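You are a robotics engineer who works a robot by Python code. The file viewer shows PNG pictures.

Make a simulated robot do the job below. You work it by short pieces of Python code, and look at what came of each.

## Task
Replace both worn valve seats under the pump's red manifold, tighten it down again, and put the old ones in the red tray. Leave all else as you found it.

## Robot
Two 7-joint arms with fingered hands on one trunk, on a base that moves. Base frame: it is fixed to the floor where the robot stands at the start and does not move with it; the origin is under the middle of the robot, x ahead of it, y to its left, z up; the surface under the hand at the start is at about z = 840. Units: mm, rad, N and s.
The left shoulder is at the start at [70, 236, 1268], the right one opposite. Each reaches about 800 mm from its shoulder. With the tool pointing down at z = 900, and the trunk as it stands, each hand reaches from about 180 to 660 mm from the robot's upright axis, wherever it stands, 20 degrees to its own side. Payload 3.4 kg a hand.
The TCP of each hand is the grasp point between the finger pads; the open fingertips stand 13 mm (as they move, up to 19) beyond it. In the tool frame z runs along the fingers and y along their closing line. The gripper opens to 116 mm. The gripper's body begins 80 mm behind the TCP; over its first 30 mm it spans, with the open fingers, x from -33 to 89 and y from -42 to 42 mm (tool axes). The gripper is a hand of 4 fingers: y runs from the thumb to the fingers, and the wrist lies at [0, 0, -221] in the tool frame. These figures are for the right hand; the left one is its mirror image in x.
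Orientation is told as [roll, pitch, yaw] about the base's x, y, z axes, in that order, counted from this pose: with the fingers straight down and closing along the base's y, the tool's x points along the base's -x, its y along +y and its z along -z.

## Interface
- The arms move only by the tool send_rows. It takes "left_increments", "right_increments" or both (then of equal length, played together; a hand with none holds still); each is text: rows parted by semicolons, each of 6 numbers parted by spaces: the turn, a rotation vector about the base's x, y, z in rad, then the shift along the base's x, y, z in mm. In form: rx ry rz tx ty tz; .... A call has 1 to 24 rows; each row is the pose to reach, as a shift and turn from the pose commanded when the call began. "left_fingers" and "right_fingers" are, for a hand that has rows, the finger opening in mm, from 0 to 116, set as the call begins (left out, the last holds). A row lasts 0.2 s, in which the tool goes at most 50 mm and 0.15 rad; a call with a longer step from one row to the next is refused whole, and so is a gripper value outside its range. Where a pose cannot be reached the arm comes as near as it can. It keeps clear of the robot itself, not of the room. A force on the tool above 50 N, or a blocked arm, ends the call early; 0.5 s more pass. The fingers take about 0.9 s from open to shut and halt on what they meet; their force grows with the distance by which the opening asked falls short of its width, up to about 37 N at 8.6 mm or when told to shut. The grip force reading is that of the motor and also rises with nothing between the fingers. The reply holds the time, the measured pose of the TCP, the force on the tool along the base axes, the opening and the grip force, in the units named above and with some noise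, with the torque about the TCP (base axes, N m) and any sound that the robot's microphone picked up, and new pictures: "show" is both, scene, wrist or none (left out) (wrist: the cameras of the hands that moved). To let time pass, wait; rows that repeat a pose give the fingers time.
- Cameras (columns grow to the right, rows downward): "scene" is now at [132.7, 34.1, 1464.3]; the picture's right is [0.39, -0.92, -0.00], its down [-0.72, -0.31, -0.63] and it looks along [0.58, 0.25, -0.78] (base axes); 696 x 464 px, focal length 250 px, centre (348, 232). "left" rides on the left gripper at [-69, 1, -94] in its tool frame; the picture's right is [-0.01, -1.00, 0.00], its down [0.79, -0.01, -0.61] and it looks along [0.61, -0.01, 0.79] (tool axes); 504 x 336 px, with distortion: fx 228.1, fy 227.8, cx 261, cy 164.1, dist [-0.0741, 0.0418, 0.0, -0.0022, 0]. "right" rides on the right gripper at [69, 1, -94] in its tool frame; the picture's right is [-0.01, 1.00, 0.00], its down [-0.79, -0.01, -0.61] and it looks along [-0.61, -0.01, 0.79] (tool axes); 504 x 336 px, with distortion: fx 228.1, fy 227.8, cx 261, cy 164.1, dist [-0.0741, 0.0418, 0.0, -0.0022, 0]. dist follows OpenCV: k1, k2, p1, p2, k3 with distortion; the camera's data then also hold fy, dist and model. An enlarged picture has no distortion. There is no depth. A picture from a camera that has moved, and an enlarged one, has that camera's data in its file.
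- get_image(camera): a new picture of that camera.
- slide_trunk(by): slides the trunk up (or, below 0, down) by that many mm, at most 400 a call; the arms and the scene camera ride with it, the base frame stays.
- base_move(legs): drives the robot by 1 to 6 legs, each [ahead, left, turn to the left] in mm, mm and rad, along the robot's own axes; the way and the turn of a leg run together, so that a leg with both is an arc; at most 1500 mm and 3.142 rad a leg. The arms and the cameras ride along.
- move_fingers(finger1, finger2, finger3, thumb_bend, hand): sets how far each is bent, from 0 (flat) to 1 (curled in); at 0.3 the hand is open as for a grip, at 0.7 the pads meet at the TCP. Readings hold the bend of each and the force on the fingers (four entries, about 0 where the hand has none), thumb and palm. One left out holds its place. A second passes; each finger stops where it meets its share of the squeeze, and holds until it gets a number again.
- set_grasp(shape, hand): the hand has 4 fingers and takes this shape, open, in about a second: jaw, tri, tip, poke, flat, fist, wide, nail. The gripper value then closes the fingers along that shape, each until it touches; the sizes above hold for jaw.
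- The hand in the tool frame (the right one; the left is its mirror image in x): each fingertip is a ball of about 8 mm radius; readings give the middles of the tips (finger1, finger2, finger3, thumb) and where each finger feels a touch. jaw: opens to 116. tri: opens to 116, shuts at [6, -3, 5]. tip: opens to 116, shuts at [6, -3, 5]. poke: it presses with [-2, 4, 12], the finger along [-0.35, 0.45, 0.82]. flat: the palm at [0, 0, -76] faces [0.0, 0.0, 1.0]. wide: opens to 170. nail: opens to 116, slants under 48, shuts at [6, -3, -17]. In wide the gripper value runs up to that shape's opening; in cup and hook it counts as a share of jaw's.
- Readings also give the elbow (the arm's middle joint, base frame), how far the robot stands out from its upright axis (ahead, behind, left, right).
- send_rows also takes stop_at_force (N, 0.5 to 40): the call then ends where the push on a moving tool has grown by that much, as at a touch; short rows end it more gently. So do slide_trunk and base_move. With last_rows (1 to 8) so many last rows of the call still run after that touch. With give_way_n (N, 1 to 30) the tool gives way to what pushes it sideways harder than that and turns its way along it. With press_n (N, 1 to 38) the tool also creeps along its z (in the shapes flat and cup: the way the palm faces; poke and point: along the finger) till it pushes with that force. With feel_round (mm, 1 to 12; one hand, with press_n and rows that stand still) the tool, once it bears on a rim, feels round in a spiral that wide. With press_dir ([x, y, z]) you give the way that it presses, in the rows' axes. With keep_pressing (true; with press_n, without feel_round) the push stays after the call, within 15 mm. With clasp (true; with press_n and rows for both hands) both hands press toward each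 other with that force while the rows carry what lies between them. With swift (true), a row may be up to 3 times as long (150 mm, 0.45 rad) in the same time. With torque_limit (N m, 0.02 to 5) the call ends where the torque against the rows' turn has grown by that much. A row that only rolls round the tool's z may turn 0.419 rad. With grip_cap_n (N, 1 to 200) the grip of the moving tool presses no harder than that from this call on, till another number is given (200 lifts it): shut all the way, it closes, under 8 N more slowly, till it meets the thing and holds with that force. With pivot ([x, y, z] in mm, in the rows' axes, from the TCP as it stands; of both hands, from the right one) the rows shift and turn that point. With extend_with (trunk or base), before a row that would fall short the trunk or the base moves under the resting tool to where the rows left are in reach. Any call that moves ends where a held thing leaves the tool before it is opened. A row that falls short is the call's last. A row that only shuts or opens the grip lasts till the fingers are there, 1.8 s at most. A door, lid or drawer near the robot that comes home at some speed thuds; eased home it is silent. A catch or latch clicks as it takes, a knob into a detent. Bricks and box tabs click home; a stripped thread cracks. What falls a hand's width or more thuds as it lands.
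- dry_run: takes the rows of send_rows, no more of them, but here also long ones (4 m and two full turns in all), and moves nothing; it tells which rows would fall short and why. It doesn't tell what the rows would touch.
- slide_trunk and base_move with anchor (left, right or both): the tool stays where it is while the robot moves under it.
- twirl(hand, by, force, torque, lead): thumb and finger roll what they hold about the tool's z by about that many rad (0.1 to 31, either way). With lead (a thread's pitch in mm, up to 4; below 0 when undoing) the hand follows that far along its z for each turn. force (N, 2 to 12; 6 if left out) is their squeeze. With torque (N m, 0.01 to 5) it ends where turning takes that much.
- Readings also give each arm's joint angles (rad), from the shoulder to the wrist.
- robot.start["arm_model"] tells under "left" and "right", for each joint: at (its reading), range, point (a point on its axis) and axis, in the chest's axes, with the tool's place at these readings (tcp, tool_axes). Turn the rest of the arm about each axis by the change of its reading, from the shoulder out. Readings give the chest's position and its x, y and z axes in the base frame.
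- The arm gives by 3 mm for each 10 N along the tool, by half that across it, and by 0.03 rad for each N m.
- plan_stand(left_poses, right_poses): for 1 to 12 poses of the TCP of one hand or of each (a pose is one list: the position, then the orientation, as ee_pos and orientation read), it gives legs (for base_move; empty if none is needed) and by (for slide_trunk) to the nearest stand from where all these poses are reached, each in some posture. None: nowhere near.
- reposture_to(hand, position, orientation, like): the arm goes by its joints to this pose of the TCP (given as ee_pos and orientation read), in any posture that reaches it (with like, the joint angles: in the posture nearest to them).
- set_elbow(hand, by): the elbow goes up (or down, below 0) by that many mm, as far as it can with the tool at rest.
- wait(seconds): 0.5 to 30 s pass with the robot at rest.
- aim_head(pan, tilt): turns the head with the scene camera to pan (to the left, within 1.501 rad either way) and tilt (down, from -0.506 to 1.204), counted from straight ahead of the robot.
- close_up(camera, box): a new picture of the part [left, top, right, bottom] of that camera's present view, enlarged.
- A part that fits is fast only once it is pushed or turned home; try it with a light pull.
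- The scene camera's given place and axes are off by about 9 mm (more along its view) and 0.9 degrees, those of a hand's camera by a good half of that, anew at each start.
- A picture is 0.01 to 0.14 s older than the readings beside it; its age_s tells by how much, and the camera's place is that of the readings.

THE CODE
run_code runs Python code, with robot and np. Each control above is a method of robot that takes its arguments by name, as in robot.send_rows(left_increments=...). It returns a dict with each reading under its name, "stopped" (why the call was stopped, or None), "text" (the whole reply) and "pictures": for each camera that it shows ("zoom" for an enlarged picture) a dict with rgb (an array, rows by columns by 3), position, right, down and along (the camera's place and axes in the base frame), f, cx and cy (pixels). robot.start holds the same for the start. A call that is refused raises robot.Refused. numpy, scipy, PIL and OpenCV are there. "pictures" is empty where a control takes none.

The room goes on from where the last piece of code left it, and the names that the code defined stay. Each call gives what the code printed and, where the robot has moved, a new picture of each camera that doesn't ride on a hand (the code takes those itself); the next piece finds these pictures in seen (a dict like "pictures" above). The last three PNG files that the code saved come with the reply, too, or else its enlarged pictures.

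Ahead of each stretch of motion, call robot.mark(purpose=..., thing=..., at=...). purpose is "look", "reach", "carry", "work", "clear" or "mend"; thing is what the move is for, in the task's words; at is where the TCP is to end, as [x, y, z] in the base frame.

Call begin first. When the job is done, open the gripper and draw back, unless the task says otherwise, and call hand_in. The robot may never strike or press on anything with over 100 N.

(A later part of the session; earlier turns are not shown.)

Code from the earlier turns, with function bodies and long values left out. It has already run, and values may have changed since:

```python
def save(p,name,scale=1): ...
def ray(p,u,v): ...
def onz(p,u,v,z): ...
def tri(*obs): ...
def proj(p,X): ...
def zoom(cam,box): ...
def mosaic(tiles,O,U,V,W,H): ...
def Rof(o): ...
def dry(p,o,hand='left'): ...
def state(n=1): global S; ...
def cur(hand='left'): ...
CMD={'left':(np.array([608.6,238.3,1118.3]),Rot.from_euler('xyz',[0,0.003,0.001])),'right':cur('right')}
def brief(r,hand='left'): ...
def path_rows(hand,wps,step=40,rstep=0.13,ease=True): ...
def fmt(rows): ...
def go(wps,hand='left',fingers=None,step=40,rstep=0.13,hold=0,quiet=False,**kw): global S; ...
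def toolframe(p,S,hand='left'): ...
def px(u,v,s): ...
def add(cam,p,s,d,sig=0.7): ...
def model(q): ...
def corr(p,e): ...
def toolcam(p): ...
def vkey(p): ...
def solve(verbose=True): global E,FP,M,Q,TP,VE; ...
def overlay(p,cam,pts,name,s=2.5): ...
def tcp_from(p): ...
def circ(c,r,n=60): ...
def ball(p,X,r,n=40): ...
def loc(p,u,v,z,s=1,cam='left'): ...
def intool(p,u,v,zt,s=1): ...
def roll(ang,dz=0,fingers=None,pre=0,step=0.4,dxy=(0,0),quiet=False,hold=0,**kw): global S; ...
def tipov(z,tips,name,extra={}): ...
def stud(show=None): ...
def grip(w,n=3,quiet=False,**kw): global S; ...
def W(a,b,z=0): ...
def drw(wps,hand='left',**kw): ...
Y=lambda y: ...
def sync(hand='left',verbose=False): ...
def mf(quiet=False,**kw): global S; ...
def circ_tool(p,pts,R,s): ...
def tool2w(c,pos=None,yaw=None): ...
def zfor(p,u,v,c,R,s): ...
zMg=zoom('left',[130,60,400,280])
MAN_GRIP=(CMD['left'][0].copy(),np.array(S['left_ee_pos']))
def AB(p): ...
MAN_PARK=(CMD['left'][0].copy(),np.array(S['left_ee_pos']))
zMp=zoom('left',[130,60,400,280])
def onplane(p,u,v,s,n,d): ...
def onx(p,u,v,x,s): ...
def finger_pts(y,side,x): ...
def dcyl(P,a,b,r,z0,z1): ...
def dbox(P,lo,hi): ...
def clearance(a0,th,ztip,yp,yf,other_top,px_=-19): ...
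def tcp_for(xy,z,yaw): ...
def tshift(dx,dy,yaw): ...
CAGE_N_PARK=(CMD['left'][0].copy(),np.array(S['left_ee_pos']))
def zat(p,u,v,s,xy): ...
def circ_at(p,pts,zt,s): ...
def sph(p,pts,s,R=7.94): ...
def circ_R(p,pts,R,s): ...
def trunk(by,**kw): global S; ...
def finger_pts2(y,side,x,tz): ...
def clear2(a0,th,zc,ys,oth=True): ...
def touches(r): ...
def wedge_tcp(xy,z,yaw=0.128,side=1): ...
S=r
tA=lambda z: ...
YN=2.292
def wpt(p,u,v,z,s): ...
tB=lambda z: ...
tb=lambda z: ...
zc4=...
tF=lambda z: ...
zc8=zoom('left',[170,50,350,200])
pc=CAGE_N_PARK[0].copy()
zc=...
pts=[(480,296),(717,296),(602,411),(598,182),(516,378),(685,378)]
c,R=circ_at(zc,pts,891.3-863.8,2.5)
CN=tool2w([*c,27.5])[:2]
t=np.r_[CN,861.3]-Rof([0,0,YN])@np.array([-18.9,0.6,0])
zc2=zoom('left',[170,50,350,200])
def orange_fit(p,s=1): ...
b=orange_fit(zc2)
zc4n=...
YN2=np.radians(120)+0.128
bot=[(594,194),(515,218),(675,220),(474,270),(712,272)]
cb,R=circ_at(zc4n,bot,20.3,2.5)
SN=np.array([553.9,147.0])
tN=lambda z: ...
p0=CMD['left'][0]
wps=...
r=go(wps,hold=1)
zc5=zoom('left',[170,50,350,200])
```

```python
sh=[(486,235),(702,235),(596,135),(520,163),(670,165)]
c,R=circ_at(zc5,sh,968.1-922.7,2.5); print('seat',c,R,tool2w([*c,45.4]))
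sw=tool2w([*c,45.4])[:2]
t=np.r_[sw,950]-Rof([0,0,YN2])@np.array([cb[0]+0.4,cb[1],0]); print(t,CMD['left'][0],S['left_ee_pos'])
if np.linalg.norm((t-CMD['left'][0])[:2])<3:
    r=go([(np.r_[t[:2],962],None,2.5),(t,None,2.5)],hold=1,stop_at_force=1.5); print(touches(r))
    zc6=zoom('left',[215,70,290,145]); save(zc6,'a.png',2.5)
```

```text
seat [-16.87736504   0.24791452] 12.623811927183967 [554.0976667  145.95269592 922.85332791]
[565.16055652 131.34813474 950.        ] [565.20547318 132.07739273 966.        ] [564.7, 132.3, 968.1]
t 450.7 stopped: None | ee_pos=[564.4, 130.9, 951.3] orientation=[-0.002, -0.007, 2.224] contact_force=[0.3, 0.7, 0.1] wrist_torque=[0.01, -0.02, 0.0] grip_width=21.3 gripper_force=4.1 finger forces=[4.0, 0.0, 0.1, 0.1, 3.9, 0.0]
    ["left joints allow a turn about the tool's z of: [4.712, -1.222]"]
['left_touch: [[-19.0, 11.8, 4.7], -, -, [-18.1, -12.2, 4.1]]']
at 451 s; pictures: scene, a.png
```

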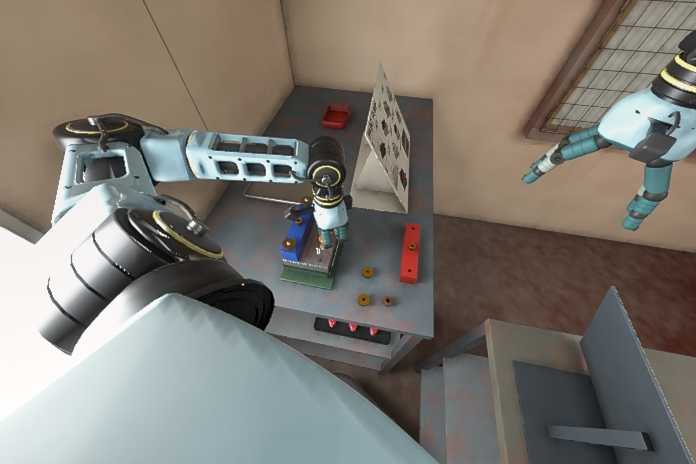

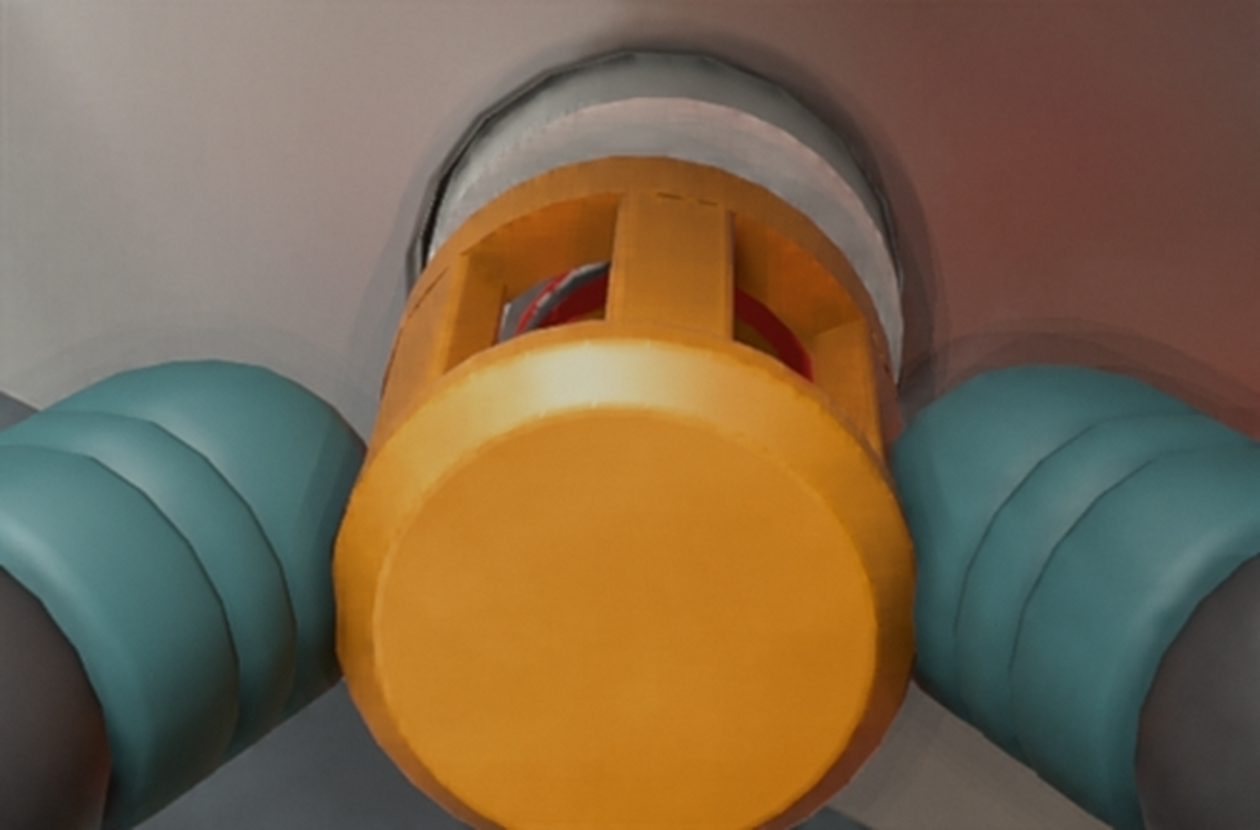

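```python
sh=[(660,97),(545,124),(775,126),(465,190),(850,197),(430,255),(890,268),(903,340)]
c,R=circ_at(zc6,sh,951.3-922.5,2.5); print('seat',c,R)
bot=[(640,156),(525,182),(760,187),(440,245),(838,250),(400,320),(880,330)]
cb2,R=circ_at(zc6,bot,20.3,2.5); print('cage',cb2,R)
d=Rof([0,0,YN2])@np.array([c[0]-cb2[0],c[1]-cb2[1],0]); print(d)
p0=CMD['left'][0]
if np.linalg.norm(d)<2.5:
    r=go([(np.r_[(p0+d)[:2],949],None,1.5),(np.r_[(p0+d)[:2],939],None,1.0)],stop_at_force=1.5); print(touches(r))
    CMD['left']=(CMD['left'][0],Y(YN2)); print(sync())
    zc7=zoom('left',[215,70,290,145]); save(zc7,'a.png',2.5)
```

```text
seat [-18.57409709  -0.78257179] 12.639167474466747
cage [-18.78668824   0.0895376 ] 12.424784931065943
[0.82235514 0.3598636  0.        ]
t 453.1 stopped: stopped in row 10 (left hand): the force on the tool changed by as much as was asked; the commanded pose now lies on the row's line, as far along as the tool got | ee_pos=[566.9, 132.6, 942.8] orientation=[-0.002, -0.007, 2.224] contact_force=[-0.5, -0.4, 1.0] wrist_torque=[-0.05, 0.01, 0.01] grip_width=21.0 gripper_force=4.5 finger forces=[4.3, 0.0, 0.0, 0.0, 4.1, 0.1]
    ["left joints allow a turn about the tool's z of: [4.712, -1.222]", "stopped in row 10 (left hand): the force on the tool changed by as much as was asked; the commanded pose now lies on the row's line, as far along as the tool got"]
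['left_touch: [[-18.9, 11.9, 4.7], -, -, [-17.3, -12.0, 3.1]]']
[566.21394027 131.94423672 942.5375    ]
at 453 s; pictures: scene, a.png
```

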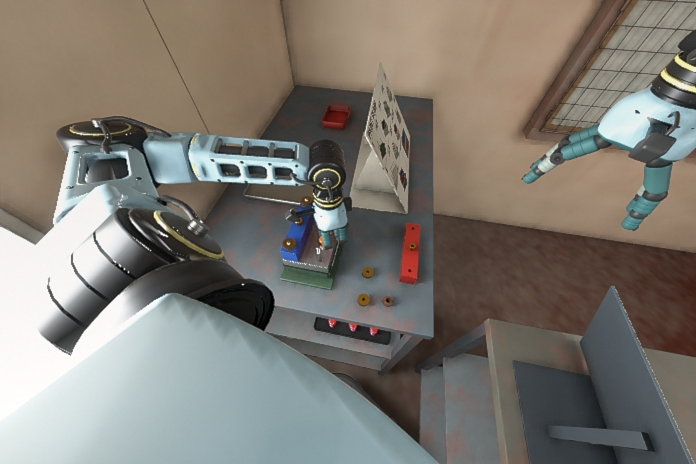

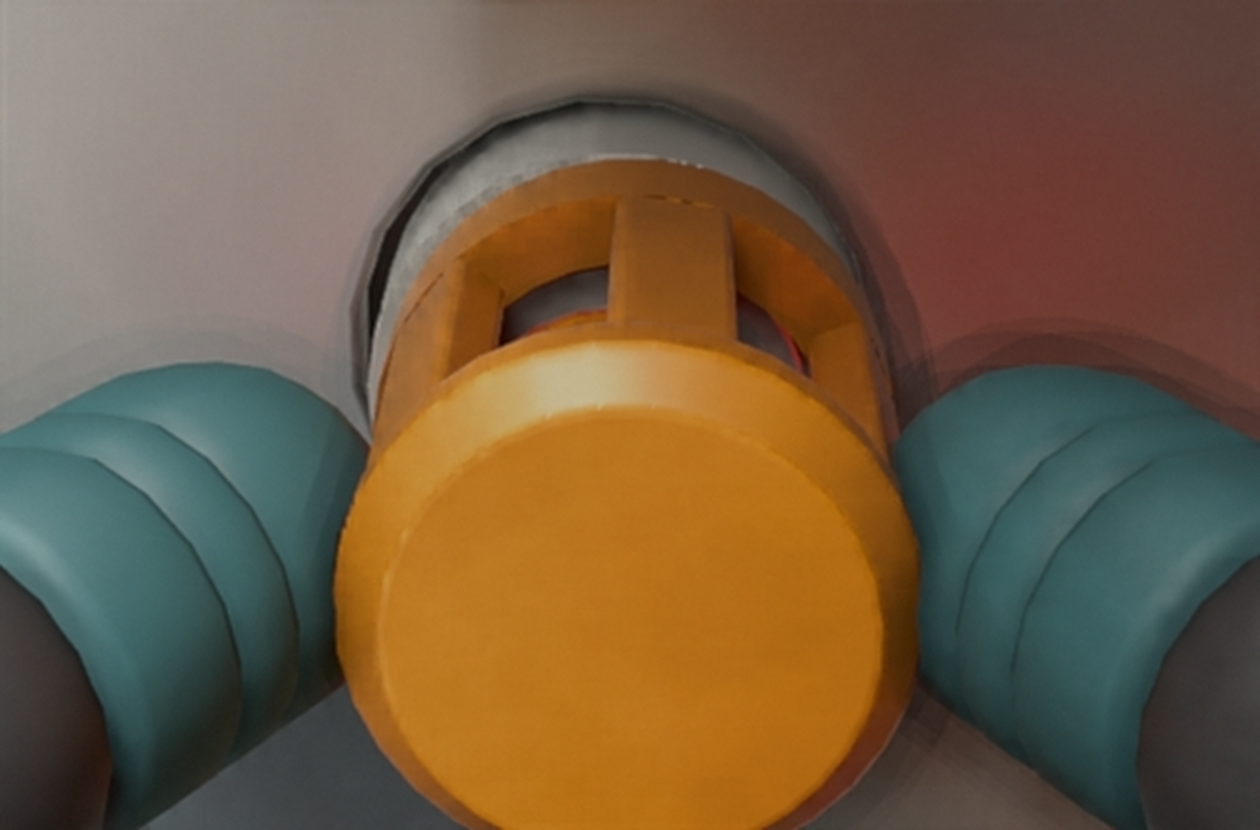

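```python
robot.mark(purpose='clear',thing='cage of the near valve',at=(CMD['left'][0]+[0,0,50]).tolist())
r=mf(finger1=0.58,thumb_bend=0.58)
if max(r['left_finger forces'])<0.4:
    p0=CMD['left'][0]
    r=go([(p0+[0,0,24],None,12),(p0+[4,-8,52],None,22)])
zv=zoom('left',[170,50,380,200]); save(zv,'a.png',2.5)
save(zMg,'b.png',1.5); save(zMp,'c.png',1.5)
print(MAN_PARK,MAN_GRIP); 
for z in (zMg,zMp): print({k:(np.round(v,3) if k!='rgb' else v.shape) for k,v in z.items() if k in('rgb','position','f','cx','cy','along')}, z.keys())
```

```text
t 454.2 stopped: None | ee_pos=[566.9, 132.6, 942.7] orientation=[-0.002, -0.007, 2.224] contact_force=[-0.1, 0.1, 0.5] wrist_torque=[-0.02, -0.01, -0.02] grip_width=40.5 gripper_force=0.2 finger forces=[0.0, 0.1, 0.1, 0.1, 0.0, 0.0]
    [[-19.1, 26.8, 5.2], [18.5, 7.0, 4.1], [19.3, -6.6, 4.2], [-19.4, -27.0, 4.5]] [0.56, 0.71, 0.7, 0.57] []
t 455.4 stopped: None | ee_pos=[569.1, 123.8, 994.0] orientation=[-0.004, -0.007, 2.224] contact_force=[0.0, 0.6, -1.1] wrist_torque=[0.01, 0.01, 0.01] grip_width=39.6 gripper_force=0.1 finger forces=[0.0, 0.0, 0.0, 0.0, 0.1, 0.0]
    ["left joints allow a turn about the tool's z of: [4.712, -1.222]"]
(array([643.98822217, -65.00844825, 875.45      ]), array([644.9, -65.5, 875.1])) (array([579.2, 149.8, 952. ]), array([579.2, 149.3, 951. ]))
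{'position': array([ 647.6,  160. , 1044.8]), 'along': array([-0.607, -0.085, -0.79 ]), 'f': np.float64(332.1), 'cx': np.float64(244.7), 'cy': np.float64(156.8), 'rgb': (332, 504, 3)} dict_keys(['position', 'right', 'down', 'along', 'f', 'cx', 'cy', 'age_s', 'rgb'])
{'position': array([714. , -55.9, 966.7]), 'along': array([-0.607, -0.086, -0.79 ]), 'f': np.float64(332.1), 'cx': np.float64(244.7), 'cy': np.float64(156.8), 'rgb': (332, 504, 3)} dict_keys(['position', 'right', 'down', 'along', 'f', 'cx', 'cy', 'age_s', 'rgb'])
at 455 s; pictures: scene, a.png, b.png, c.png
```

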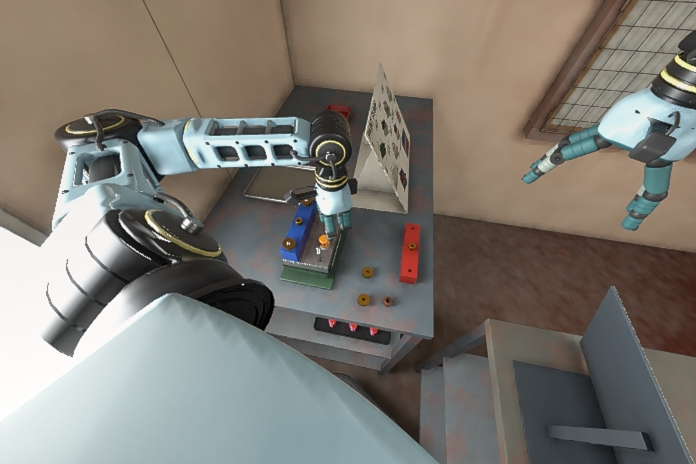

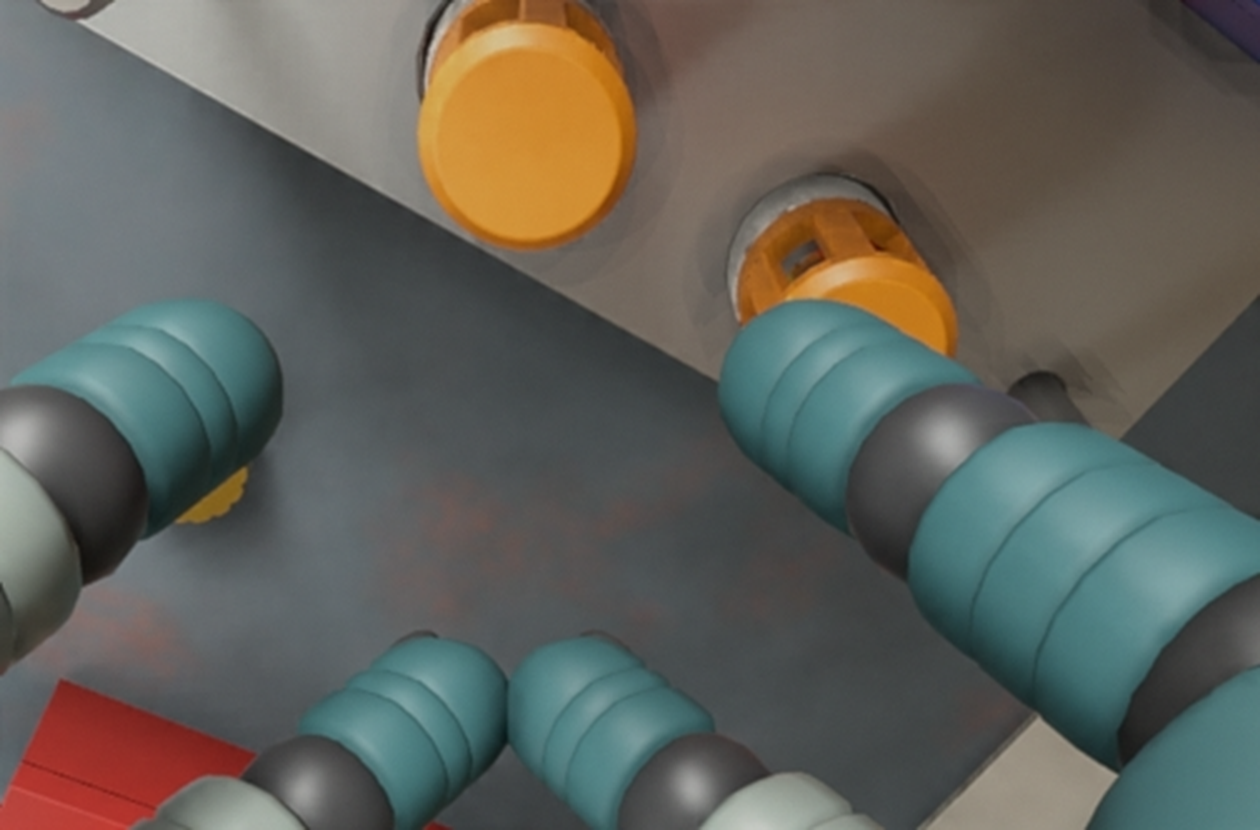

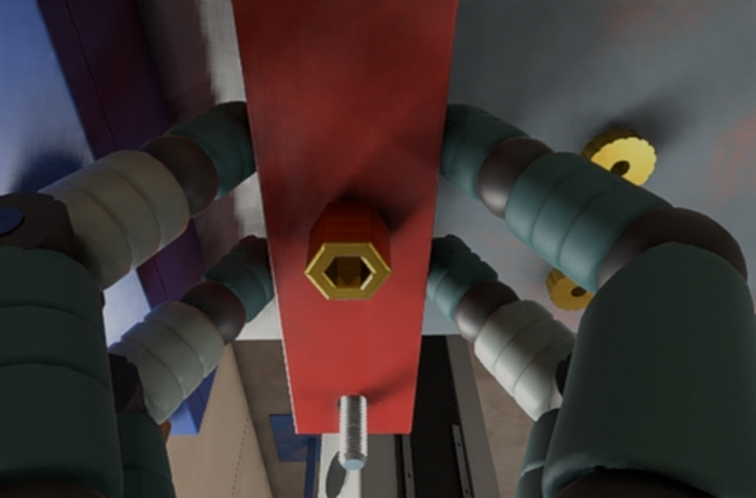

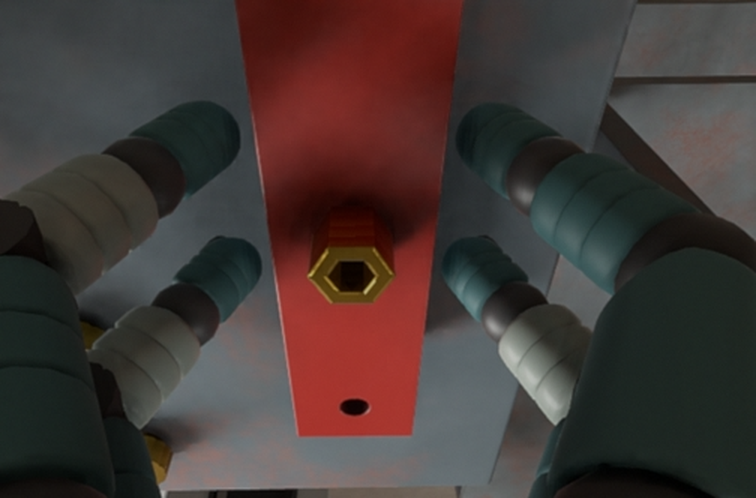

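```python
pm=MAN_PARK[0].copy()
robot.mark(purpose='reach',thing='red manifold',at=pm.tolist())
p0=CMD['left'][0]
wps=[(p0+[12,-45,6],Y(1.75),30),(np.r_[pm[:2],975]+[-18,45,0],Y(0.75),30),(np.r_[pm[:2],930],Y(0.2),25),(np.r_[pm[:2],903],Y(0.128),14)]
print(drw(wps))
r=go(wps,fingers=52,rstep=0.148,hold=1)
zM1=zoom('left',[93,56,439,284]); save(zM1,'a.png',2); print(zM1['f'],zM1['cx'],zM1['cy'])
```

```text
every row is in reach
left fingertips at the last pose, as now bent (base frame): [[659.0, -36.0, 898.0], [624.0, -61.0, 899.0], [626.0, -75.0, 899.0], [666.0, -90.0, 898.0]]
t 459.4 stopped: None | ee_pos=[644.2, -66.2, 904.1] orientation=[-0.005, 0.0, 0.128] contact_force=[-0.3, 0.0, -1.1] wrist_torque=[-0.01, -0.01, 0.01] grip_width=51.7 gripper_force=0.1 finger forces=[0.0, 0.0, 0.0, 0.0, 0.0, 0.1]
    ["left joints allow a turn about the tool's z of: [2.793, -3.665]"]
319.5 243.1 157.2
at 459 s; pictures: scene, a.png
```

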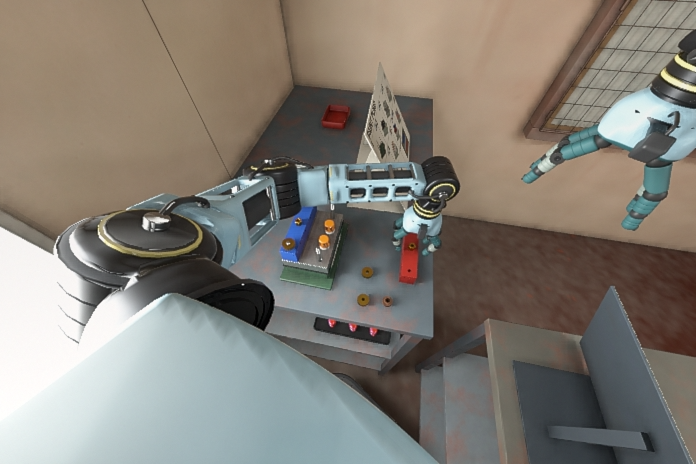

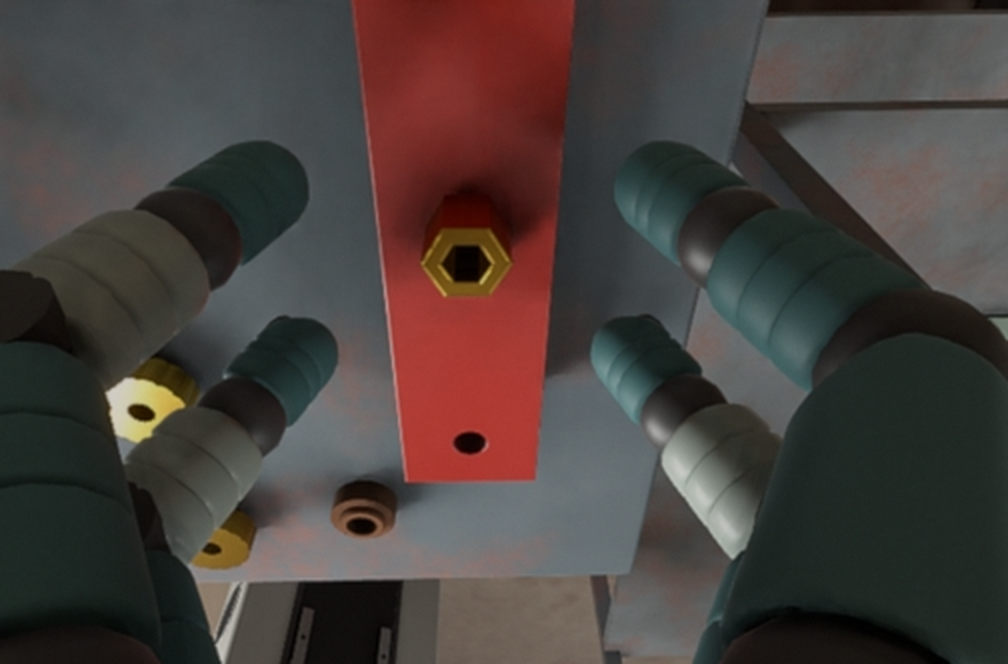

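```python
r=go([(pm+[0.3,0,8],None,12),(pm+[0.3,0,0],None,5)],hold=1)
r=grip(28,n=4)
zM2=zoom('left',[93,56,439,284]); save(zM2,'a.png',2)
for nm,(p,s,pts,zt) in dict(g=(zMg,1.5,[(296,433),(410,433),(353,403)],951-958),p=(zMp,1.5,[(299,436),(412,436),(355,407)],875.1-883)).items():
    print(nm,[intool(p,u,v,zt,s).round(1) for u,v in pts])
```

```text
t 460.6 stopped: None | ee_pos=[644.1, -67.6, 876.3] orientation=[-0.005, 0.0, 0.128] contact_force=[0.5, -0.2, -0.3] wrist_torque=[0.0, -0.01, 0.0] grip_width=51.7 gripper_force=0.1 finger forces=[0.0, 0.0, 0.0, 0.0, 0.1, 0.1]
    ["left joints allow a turn about the tool's z of: [2.793, -3.665]"]
t 462.3 stopped: None | ee_pos=[644.3, -67.8, 876.9] orientation=[-0.004, 0.001, 0.129] contact_force=[-0.8, -0.2, 0.6] wrist_torque=[-0.02, 0.09, 0.0] grip_width=33.9 gripper_force=26.6 finger forces=[26.3, 24.8, 24.4, 0.0, 27.1, 0.0]
    ["left joints allow a turn about the tool's z of: [2.793, -3.665]"]
    [[-19.1, 24.8, 4.2], [19.3, 25.3, 4.1], [18.8, -23.1, 4.2], [-18.9, -22.6, 4.4]] ['left_touch: [[-18.7, 20.2, 3.9], [18.7, 19.5, 4.3], [18.7, -17.4, 4.0], [-19.2, -18.7, 4.2]]']
g [array([81.4, 18.8, -7. ]), array([ 81.9, -18.6,  -7. ]), array([64.7, -0. , -7. ])]
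p [array([81.7, 17.7, -7.9]), array([ 82.1, -19.2,  -7.9]), array([65.5, -0.6, -7.9])]
at 462 s; pictures: scene, a.png
```

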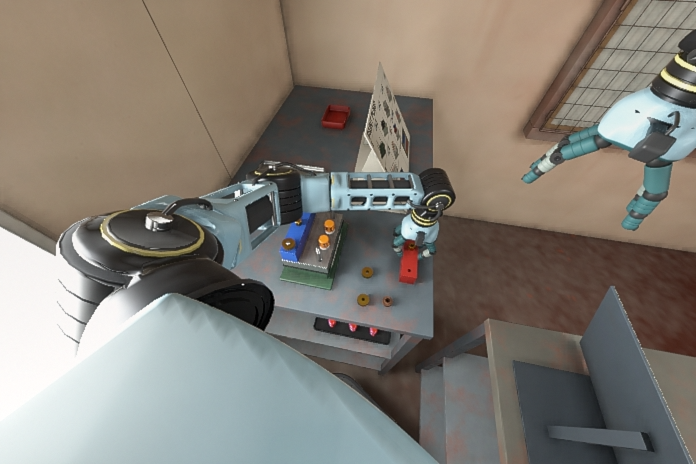

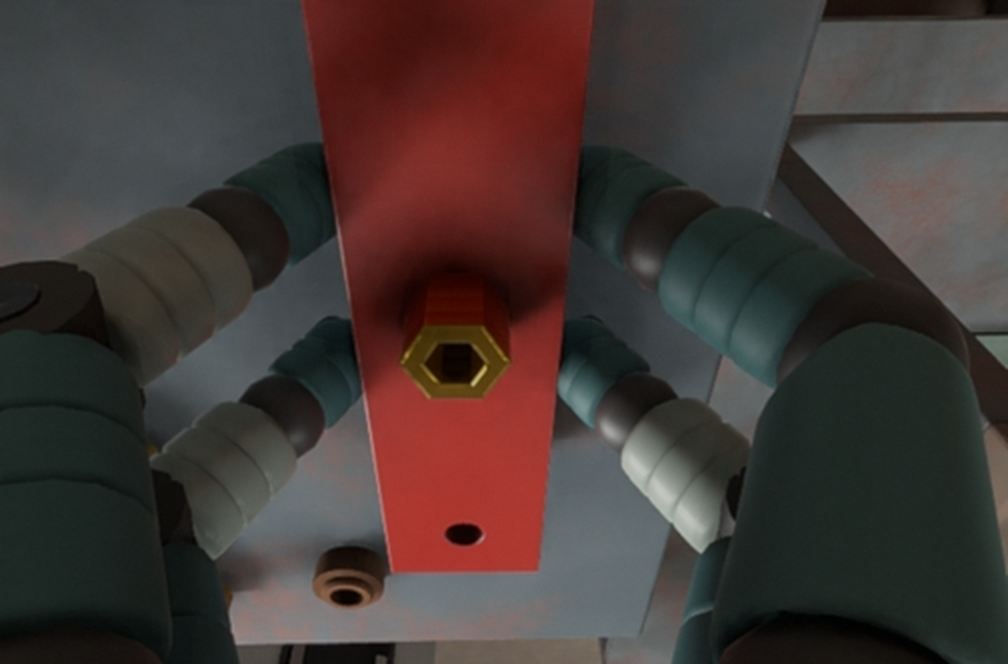

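```python
pg=MAN_GRIP[0].copy(); eb=np.array([-np.sin(0.128),np.cos(0.128),0])
robot.mark(purpose='carry',thing='red manifold',at=pg.tolist())
p0=CMD['left'][0]
wps=[(p0+[0,0,10],None,5),(p0+[-4,10,60],None,24),(p0+[-22,55,140],None,34),(np.r_[pg[:2],1030]-70*eb,None,32),(np.r_[pg[:2],1028]-38*eb,None,18)]
print(drw(wps))
r=go(wps,hold=1); print(touches(r))
zM3=zoom('left',[93,56,439,284]); save(zM3,'a.png',2)
zM4=zoom('left',[170,150,320,270]); save(zM4,'b.png',2.5)
```

```text
every row is in reach
left fingertips at the last pose, as now bent (base frame): [[599.0, 139.0, 1024.0], [562.0, 134.0, 1024.0], [568.0, 87.0, 1024.0], [606.0, 92.0, 1024.0]]
t 465.6 stopped: None | ee_pos=[584.2, 110.9, 1029.4] orientation=[-0.007, -0.001, 0.127] contact_force=[-0.9, 0.8, -4.8] wrist_torque=[0.02, -0.01, -0.01] grip_width=34.0 gripper_force=26.0 finger forces=[24.9, 23.9, 23.6, 0.0, 25.1, 0.1]
    ["left joints allow a turn about the tool's z of: [2.618, -3.142]"]
['left_touch: [[-19.4, 19.6, 4.4], [19.8, 20.0, 3.9], [19.2, -18.7, 4.5], [-18.9, -17.8, 4.5]]']
at 466 s; pictures: scene, a.png, b.png
```

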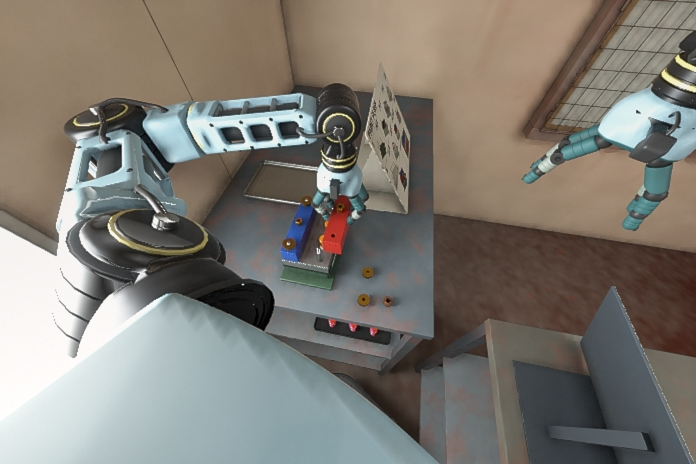

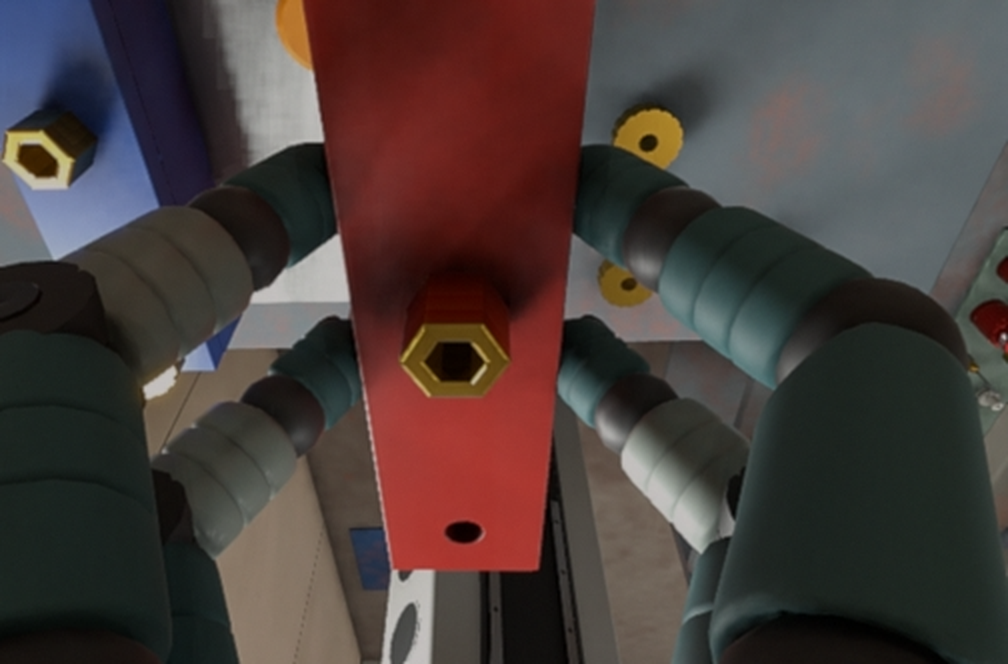

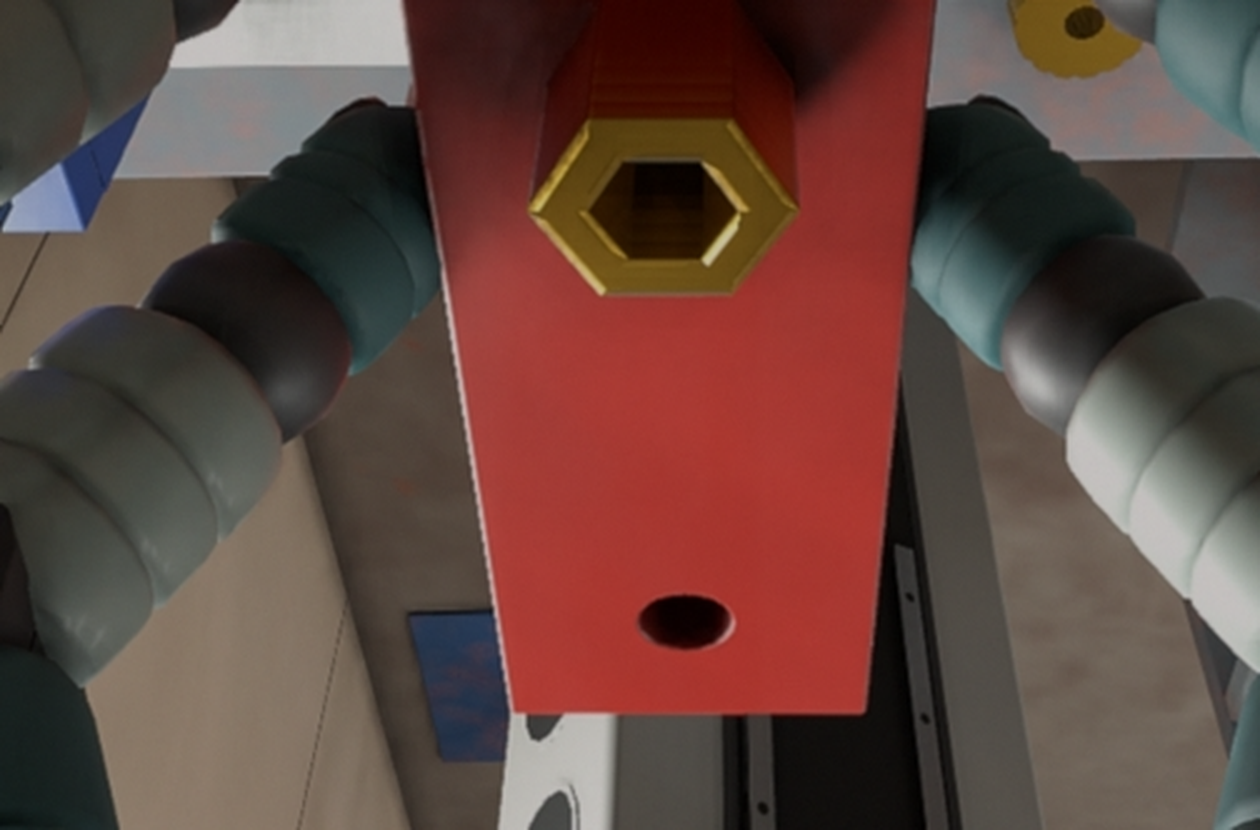

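```python
from scipy import ndimage as ni
def red_edges(p):
    a=p['rgb'].astype(float); s=(a[...,0]-a[...,1])/(a[...,0]+a[...,1]+8)
    m=(s>0.2)&(a[...,0]>a[...,2]*1.3)&(a[...,1]<1.35*a[...,2]+8)
    m=ni.binary_opening(m); l,n=ni.label(m); k=np.argmax(np.bincount(l.ravel())[1:])+1; m=ni.binary_fill_holes(l==k)
    vs=np.nonzero(m.any(1))[0]; L=[];Rr=[]
    for v in range(5,vs.max()-3):
        us=np.nonzero(m[v])[0]; L.append((us.min()-0.5,v)); Rr.append((us.max()+0.5,v))
    u0,u1=int(L[-1][0])+5,int(Rr[-1][0])-5
    En=[(u,np.nonzero(m[:,u])[0].max()+0.5) for u in range(u0,u1)]
    return L,Rr,En
def man_pose(p,wd=38.0):
    L,Rr,En=red_edges(p); tc=corr(toolcam(p),E['left'])
    def fit(zt):
        out=[]
        for pts in (L,Rr):
            P=np.array([onz(tc,u,v,zt) for u,v in pts]); k=np.ones(len(P),bool)
            for _ in range(4):
                q=np.polyfit(P[k,0],P[k,1],1); e=np.abs(P[:,1]-np.polyval(q,P[:,0])); k=e<max(0.25,np.percentile(e,65))
            out.append(q)
        xe=np.median([onz(tc,u,v,zt)[0] for u,v in En]); return out,xe
    zt=-6
    for _ in range(3):
        (ql,qr),xe=fit(zt); w=ql[1]-qr[1]; zt=-94+(zt+94)*wd/w
    (ql,qr),xe=fit(zt); return dict(zt=round(zt,2),y0=round((ql[1]+qr[1])/2,2),slope=round((ql[0]+qr[0])/2,4),taper=round(ql[0]-qr[0],4),xend=round(xe,2)),fit(-7)
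for nm,p in (('g',zMg),('p',zMp),('bench',zM2),('now',zM3)):
    print(nm,man_pose(p))
```

```text
g ({'zt': np.float64(-6.03), 'y0': np.float64(-0.09), 'slope': np.float64(-0.0076), 'taper': np.float64(0.0066), 'xend': np.float64(84.06)}, ([array([-4.31595708e-03,  1.86766719e+01]), array([-1.09494598e-02, -1.89172013e+01])], np.float64(82.39305715238507)))
p ({'zt': np.float64(-6.13), 'y0': np.float64(-0.48), 'slope': np.float64(-0.0001), 'taper': np.float64(-0.0032), 'xend': np.float64(84.98)}, ([array([-1.75675469e-03,  1.83186610e+01]), array([ 1.48405962e-03, -1.93098157e+01])], np.float64(83.4794202672541)))
bench ({'zt': np.float64(-5.93), 'y0': np.float64(1.26), 'slope': np.float64(-0.0034), 'taper': np.float64(-0.0019), 'xend': np.float64(85.04)}, ([array([-4.35217104e-03,  1.99845271e+01]), array([-2.40862302e-03, -1.75580884e+01])], np.float64(83.19604649146478)))
now ({'zt': np.float64(-5.64), 'y0': np.float64(0.96), 'slope': np.float64(-0.0082), 'taper': np.float64(0.0115), 'xend': np.float64(85.51)}, ([array([-2.43545835e-03,  1.96228778e+01]), array([-1.39702275e-02, -1.78157223e+01])], np.float64(83.16030676440796)))
at 466 s; pictures: none, as the robot has not moved
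```

```python
TM=np.array([579.9,148.55])
r=go([(np.r_[TM,1024]-8*eb,None,16),(np.r_[TM,1020],None,6),(np.r_[TM,1015],None,3)],hold=2,stop_at_force=None or 5)
z=zoom('scene',[290,190,370,280]); save(z,'a.png',2)
```

```text
t 468.1 stopped: None | ee_pos=[580.1, 148.5, 1015.5] orientation=[-0.003, -0.001, 0.129] contact_force=[0.6, 0.1, -4.2] wrist_torque=[0.0, 0.04, 0.0] grip_width=34.0 gripper_force=26.1 finger forces=[24.7, 23.6, 23.7, 0.0, 24.5, 0.0]
    ["left joints allow a turn about the tool's z of: [2.618, -3.316]"]
at 468 s; pictures: scene, a.png
```

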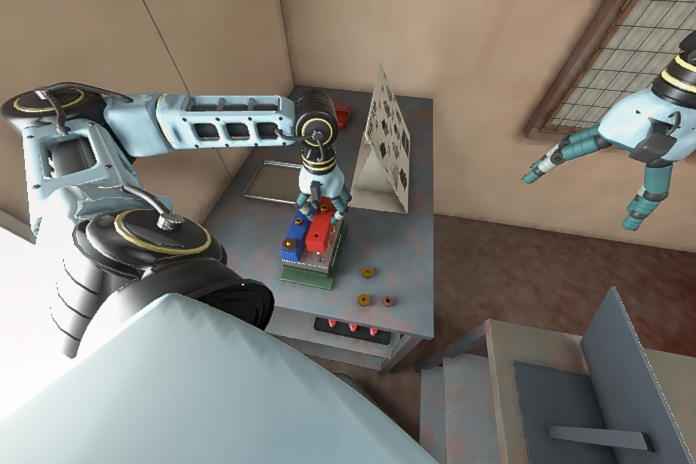

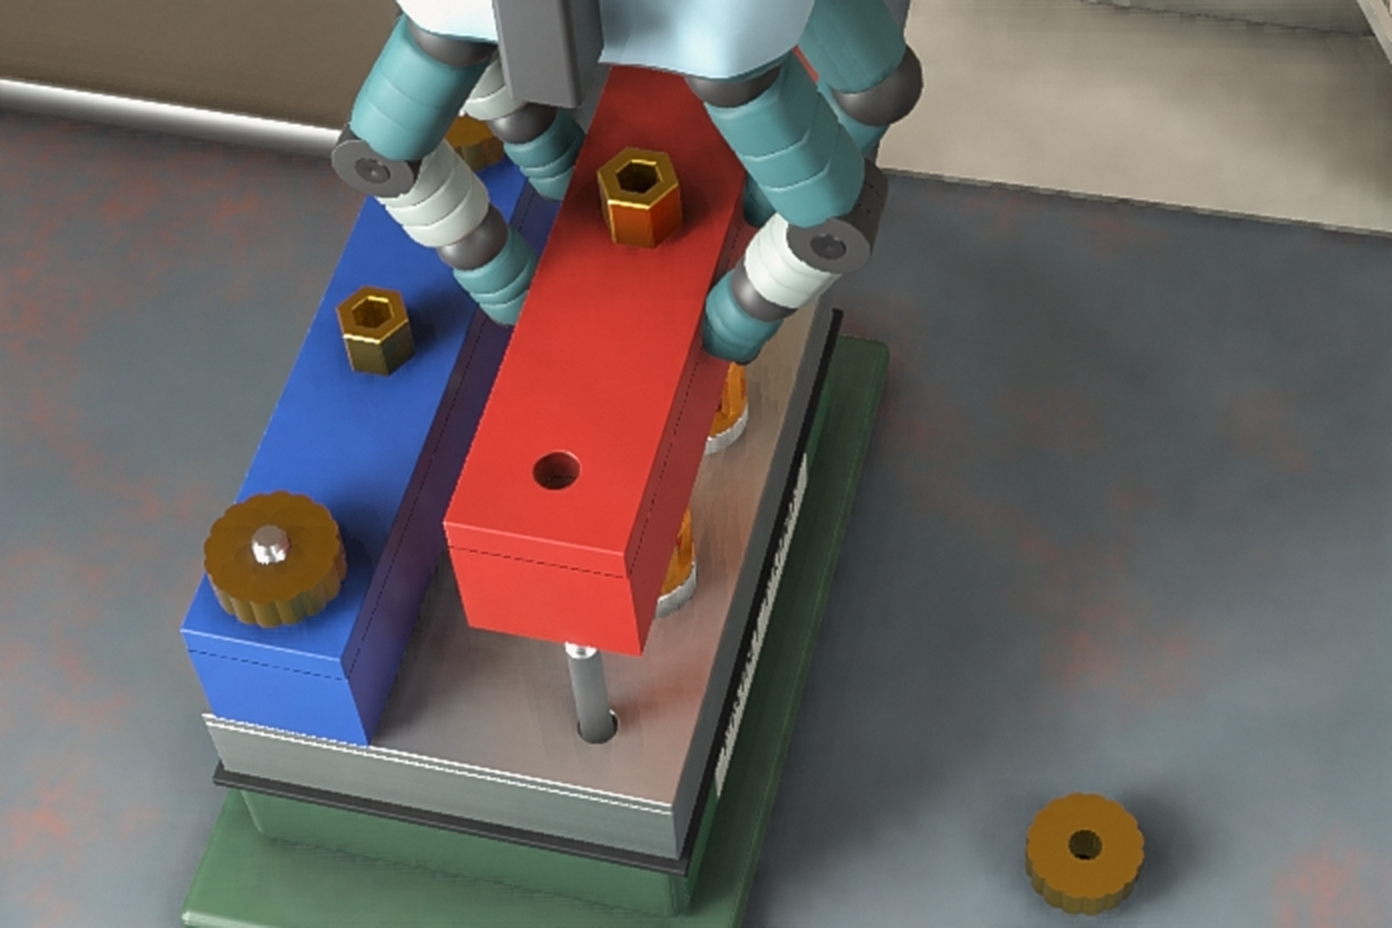

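```python
zs=corr(z,E['scene'])
a1=onz(zs,*px(598,726,2),915.5); a2=onz(zs,*px(556,470,2),1022); a3=onz(zs,*px(580,650,2),955)
print(AB(a1).round(1),AB(a2).round(1),AB(a3).round(1))
for nm,uv,zz in (('cornerTL',(445,522),1022),('cornerTR',(625,552),1022),('BL',(470,626),980),('BR',(641,654),980),('blueTL',(182,630),958),('blueTR',(341,658),958),('blueBR',(368,744),915.5),('bluestud',(268,538),976)):
    print(nm,AB(onz(zs,*px(*uv,2),zz)).round(1))
```

```text
[528.8  74.1 915.5] [ 528.6   73.6 1022. ] [526.  74. 955.]
cornerTL [ 511.7   91.8 1022. ]
cornerTR [ 512.3   54.6 1022. ]
BL [512.9  92.4 980. ]
BR [513.8  54.7 980. ]
blueTL [510.7 161.9 958. ]
blueTR [511.2 124.7 958. ]
blueBR [512.8 125.9 915.5]
bluestud [527.6 144.1 976. ]
at 468 s; pictures: none, as the robot has not moved
```

```python
r=go([(np.r_[TM,1005],None,1.7),(np.r_[TM,988],None,4.5)],stop_at_force=4)
z=zoom('scene',[290,190,370,280]); save(z,'a.png',2)
```

```text
t 470.6 stopped: None | ee_pos=[581.1, 148.7, 987.5] orientation=[-0.003, 0.001, 0.129] contact_force=[-2.0, -0.1, -4.0] wrist_torque=[-0.03, 0.02, -0.03] grip_width=34.0 gripper_force=27.0 finger forces=[24.7, 24.0, 24.0, 0.1, 24.6, 0.0]
    ["left joints allow a turn about the tool's z of: [2.618, -3.316]"]
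at 471 s; pictures: scene, a.png
```

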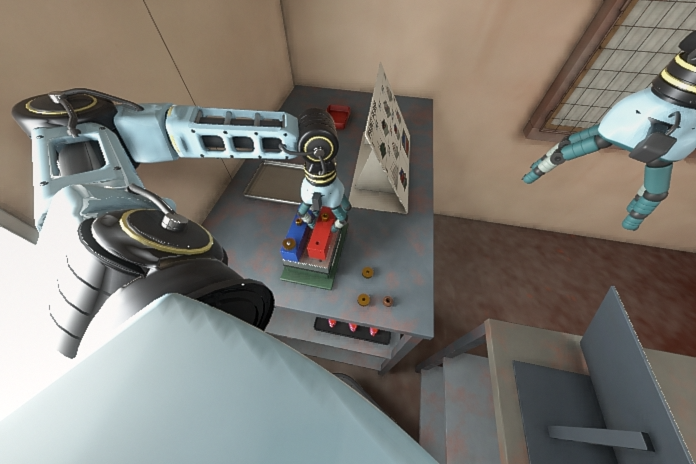

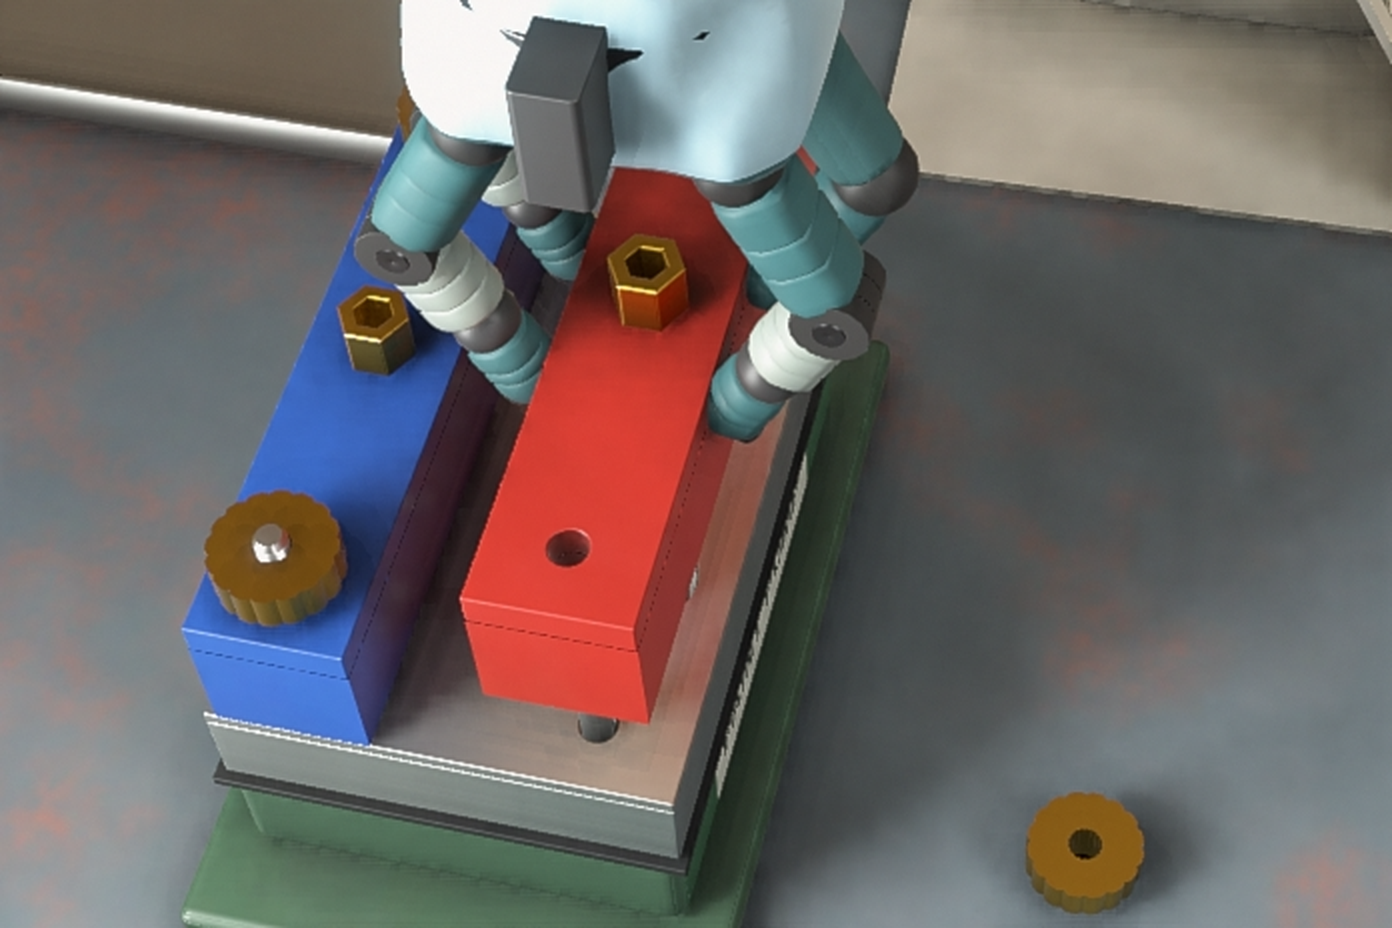

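```python
TM=np.array([579.0,148.5])
r=go([(np.r_[TM,978],None,2.5),(np.r_[TM,956],None,4.5),(np.r_[TM,947],None,1.5)],stop_at_force=5)
CMD['left']=(CMD['left'][0],Y(0.128)); print(sync())
z=zoom('scene',[290,190,370,280]); save(z,'a.png',2)
```

```text
t 474.4 stopped: stopped in row 16 (left hand): the force on the tool changed by as much as was asked; the commanded pose now lies on the row's line, as far along as the tool got | ee_pos=[578.5, 147.6, 951.1] orientation=[-0.003, -0.001, 0.129] contact_force=[0.5, 0.1, -2.8] wrist_torque=[0.01, 0.03, 0.01] grip_width=34.1 gripper_force=26.2 finger forces=[25.9, 24.2, 25.7, 0.0, 24.1, 0.0]
    ["left joints allow a turn about the tool's z of: [2.618, -3.316]", "stopped in row 16 (left hand): the force on the tool changed by as much as was asked; the commanded pose now lies on the row's line, as far along as the tool got"]
[578.77366426 147.95552205 950.95      ]
at 474 s; pictures: scene, a.png
```

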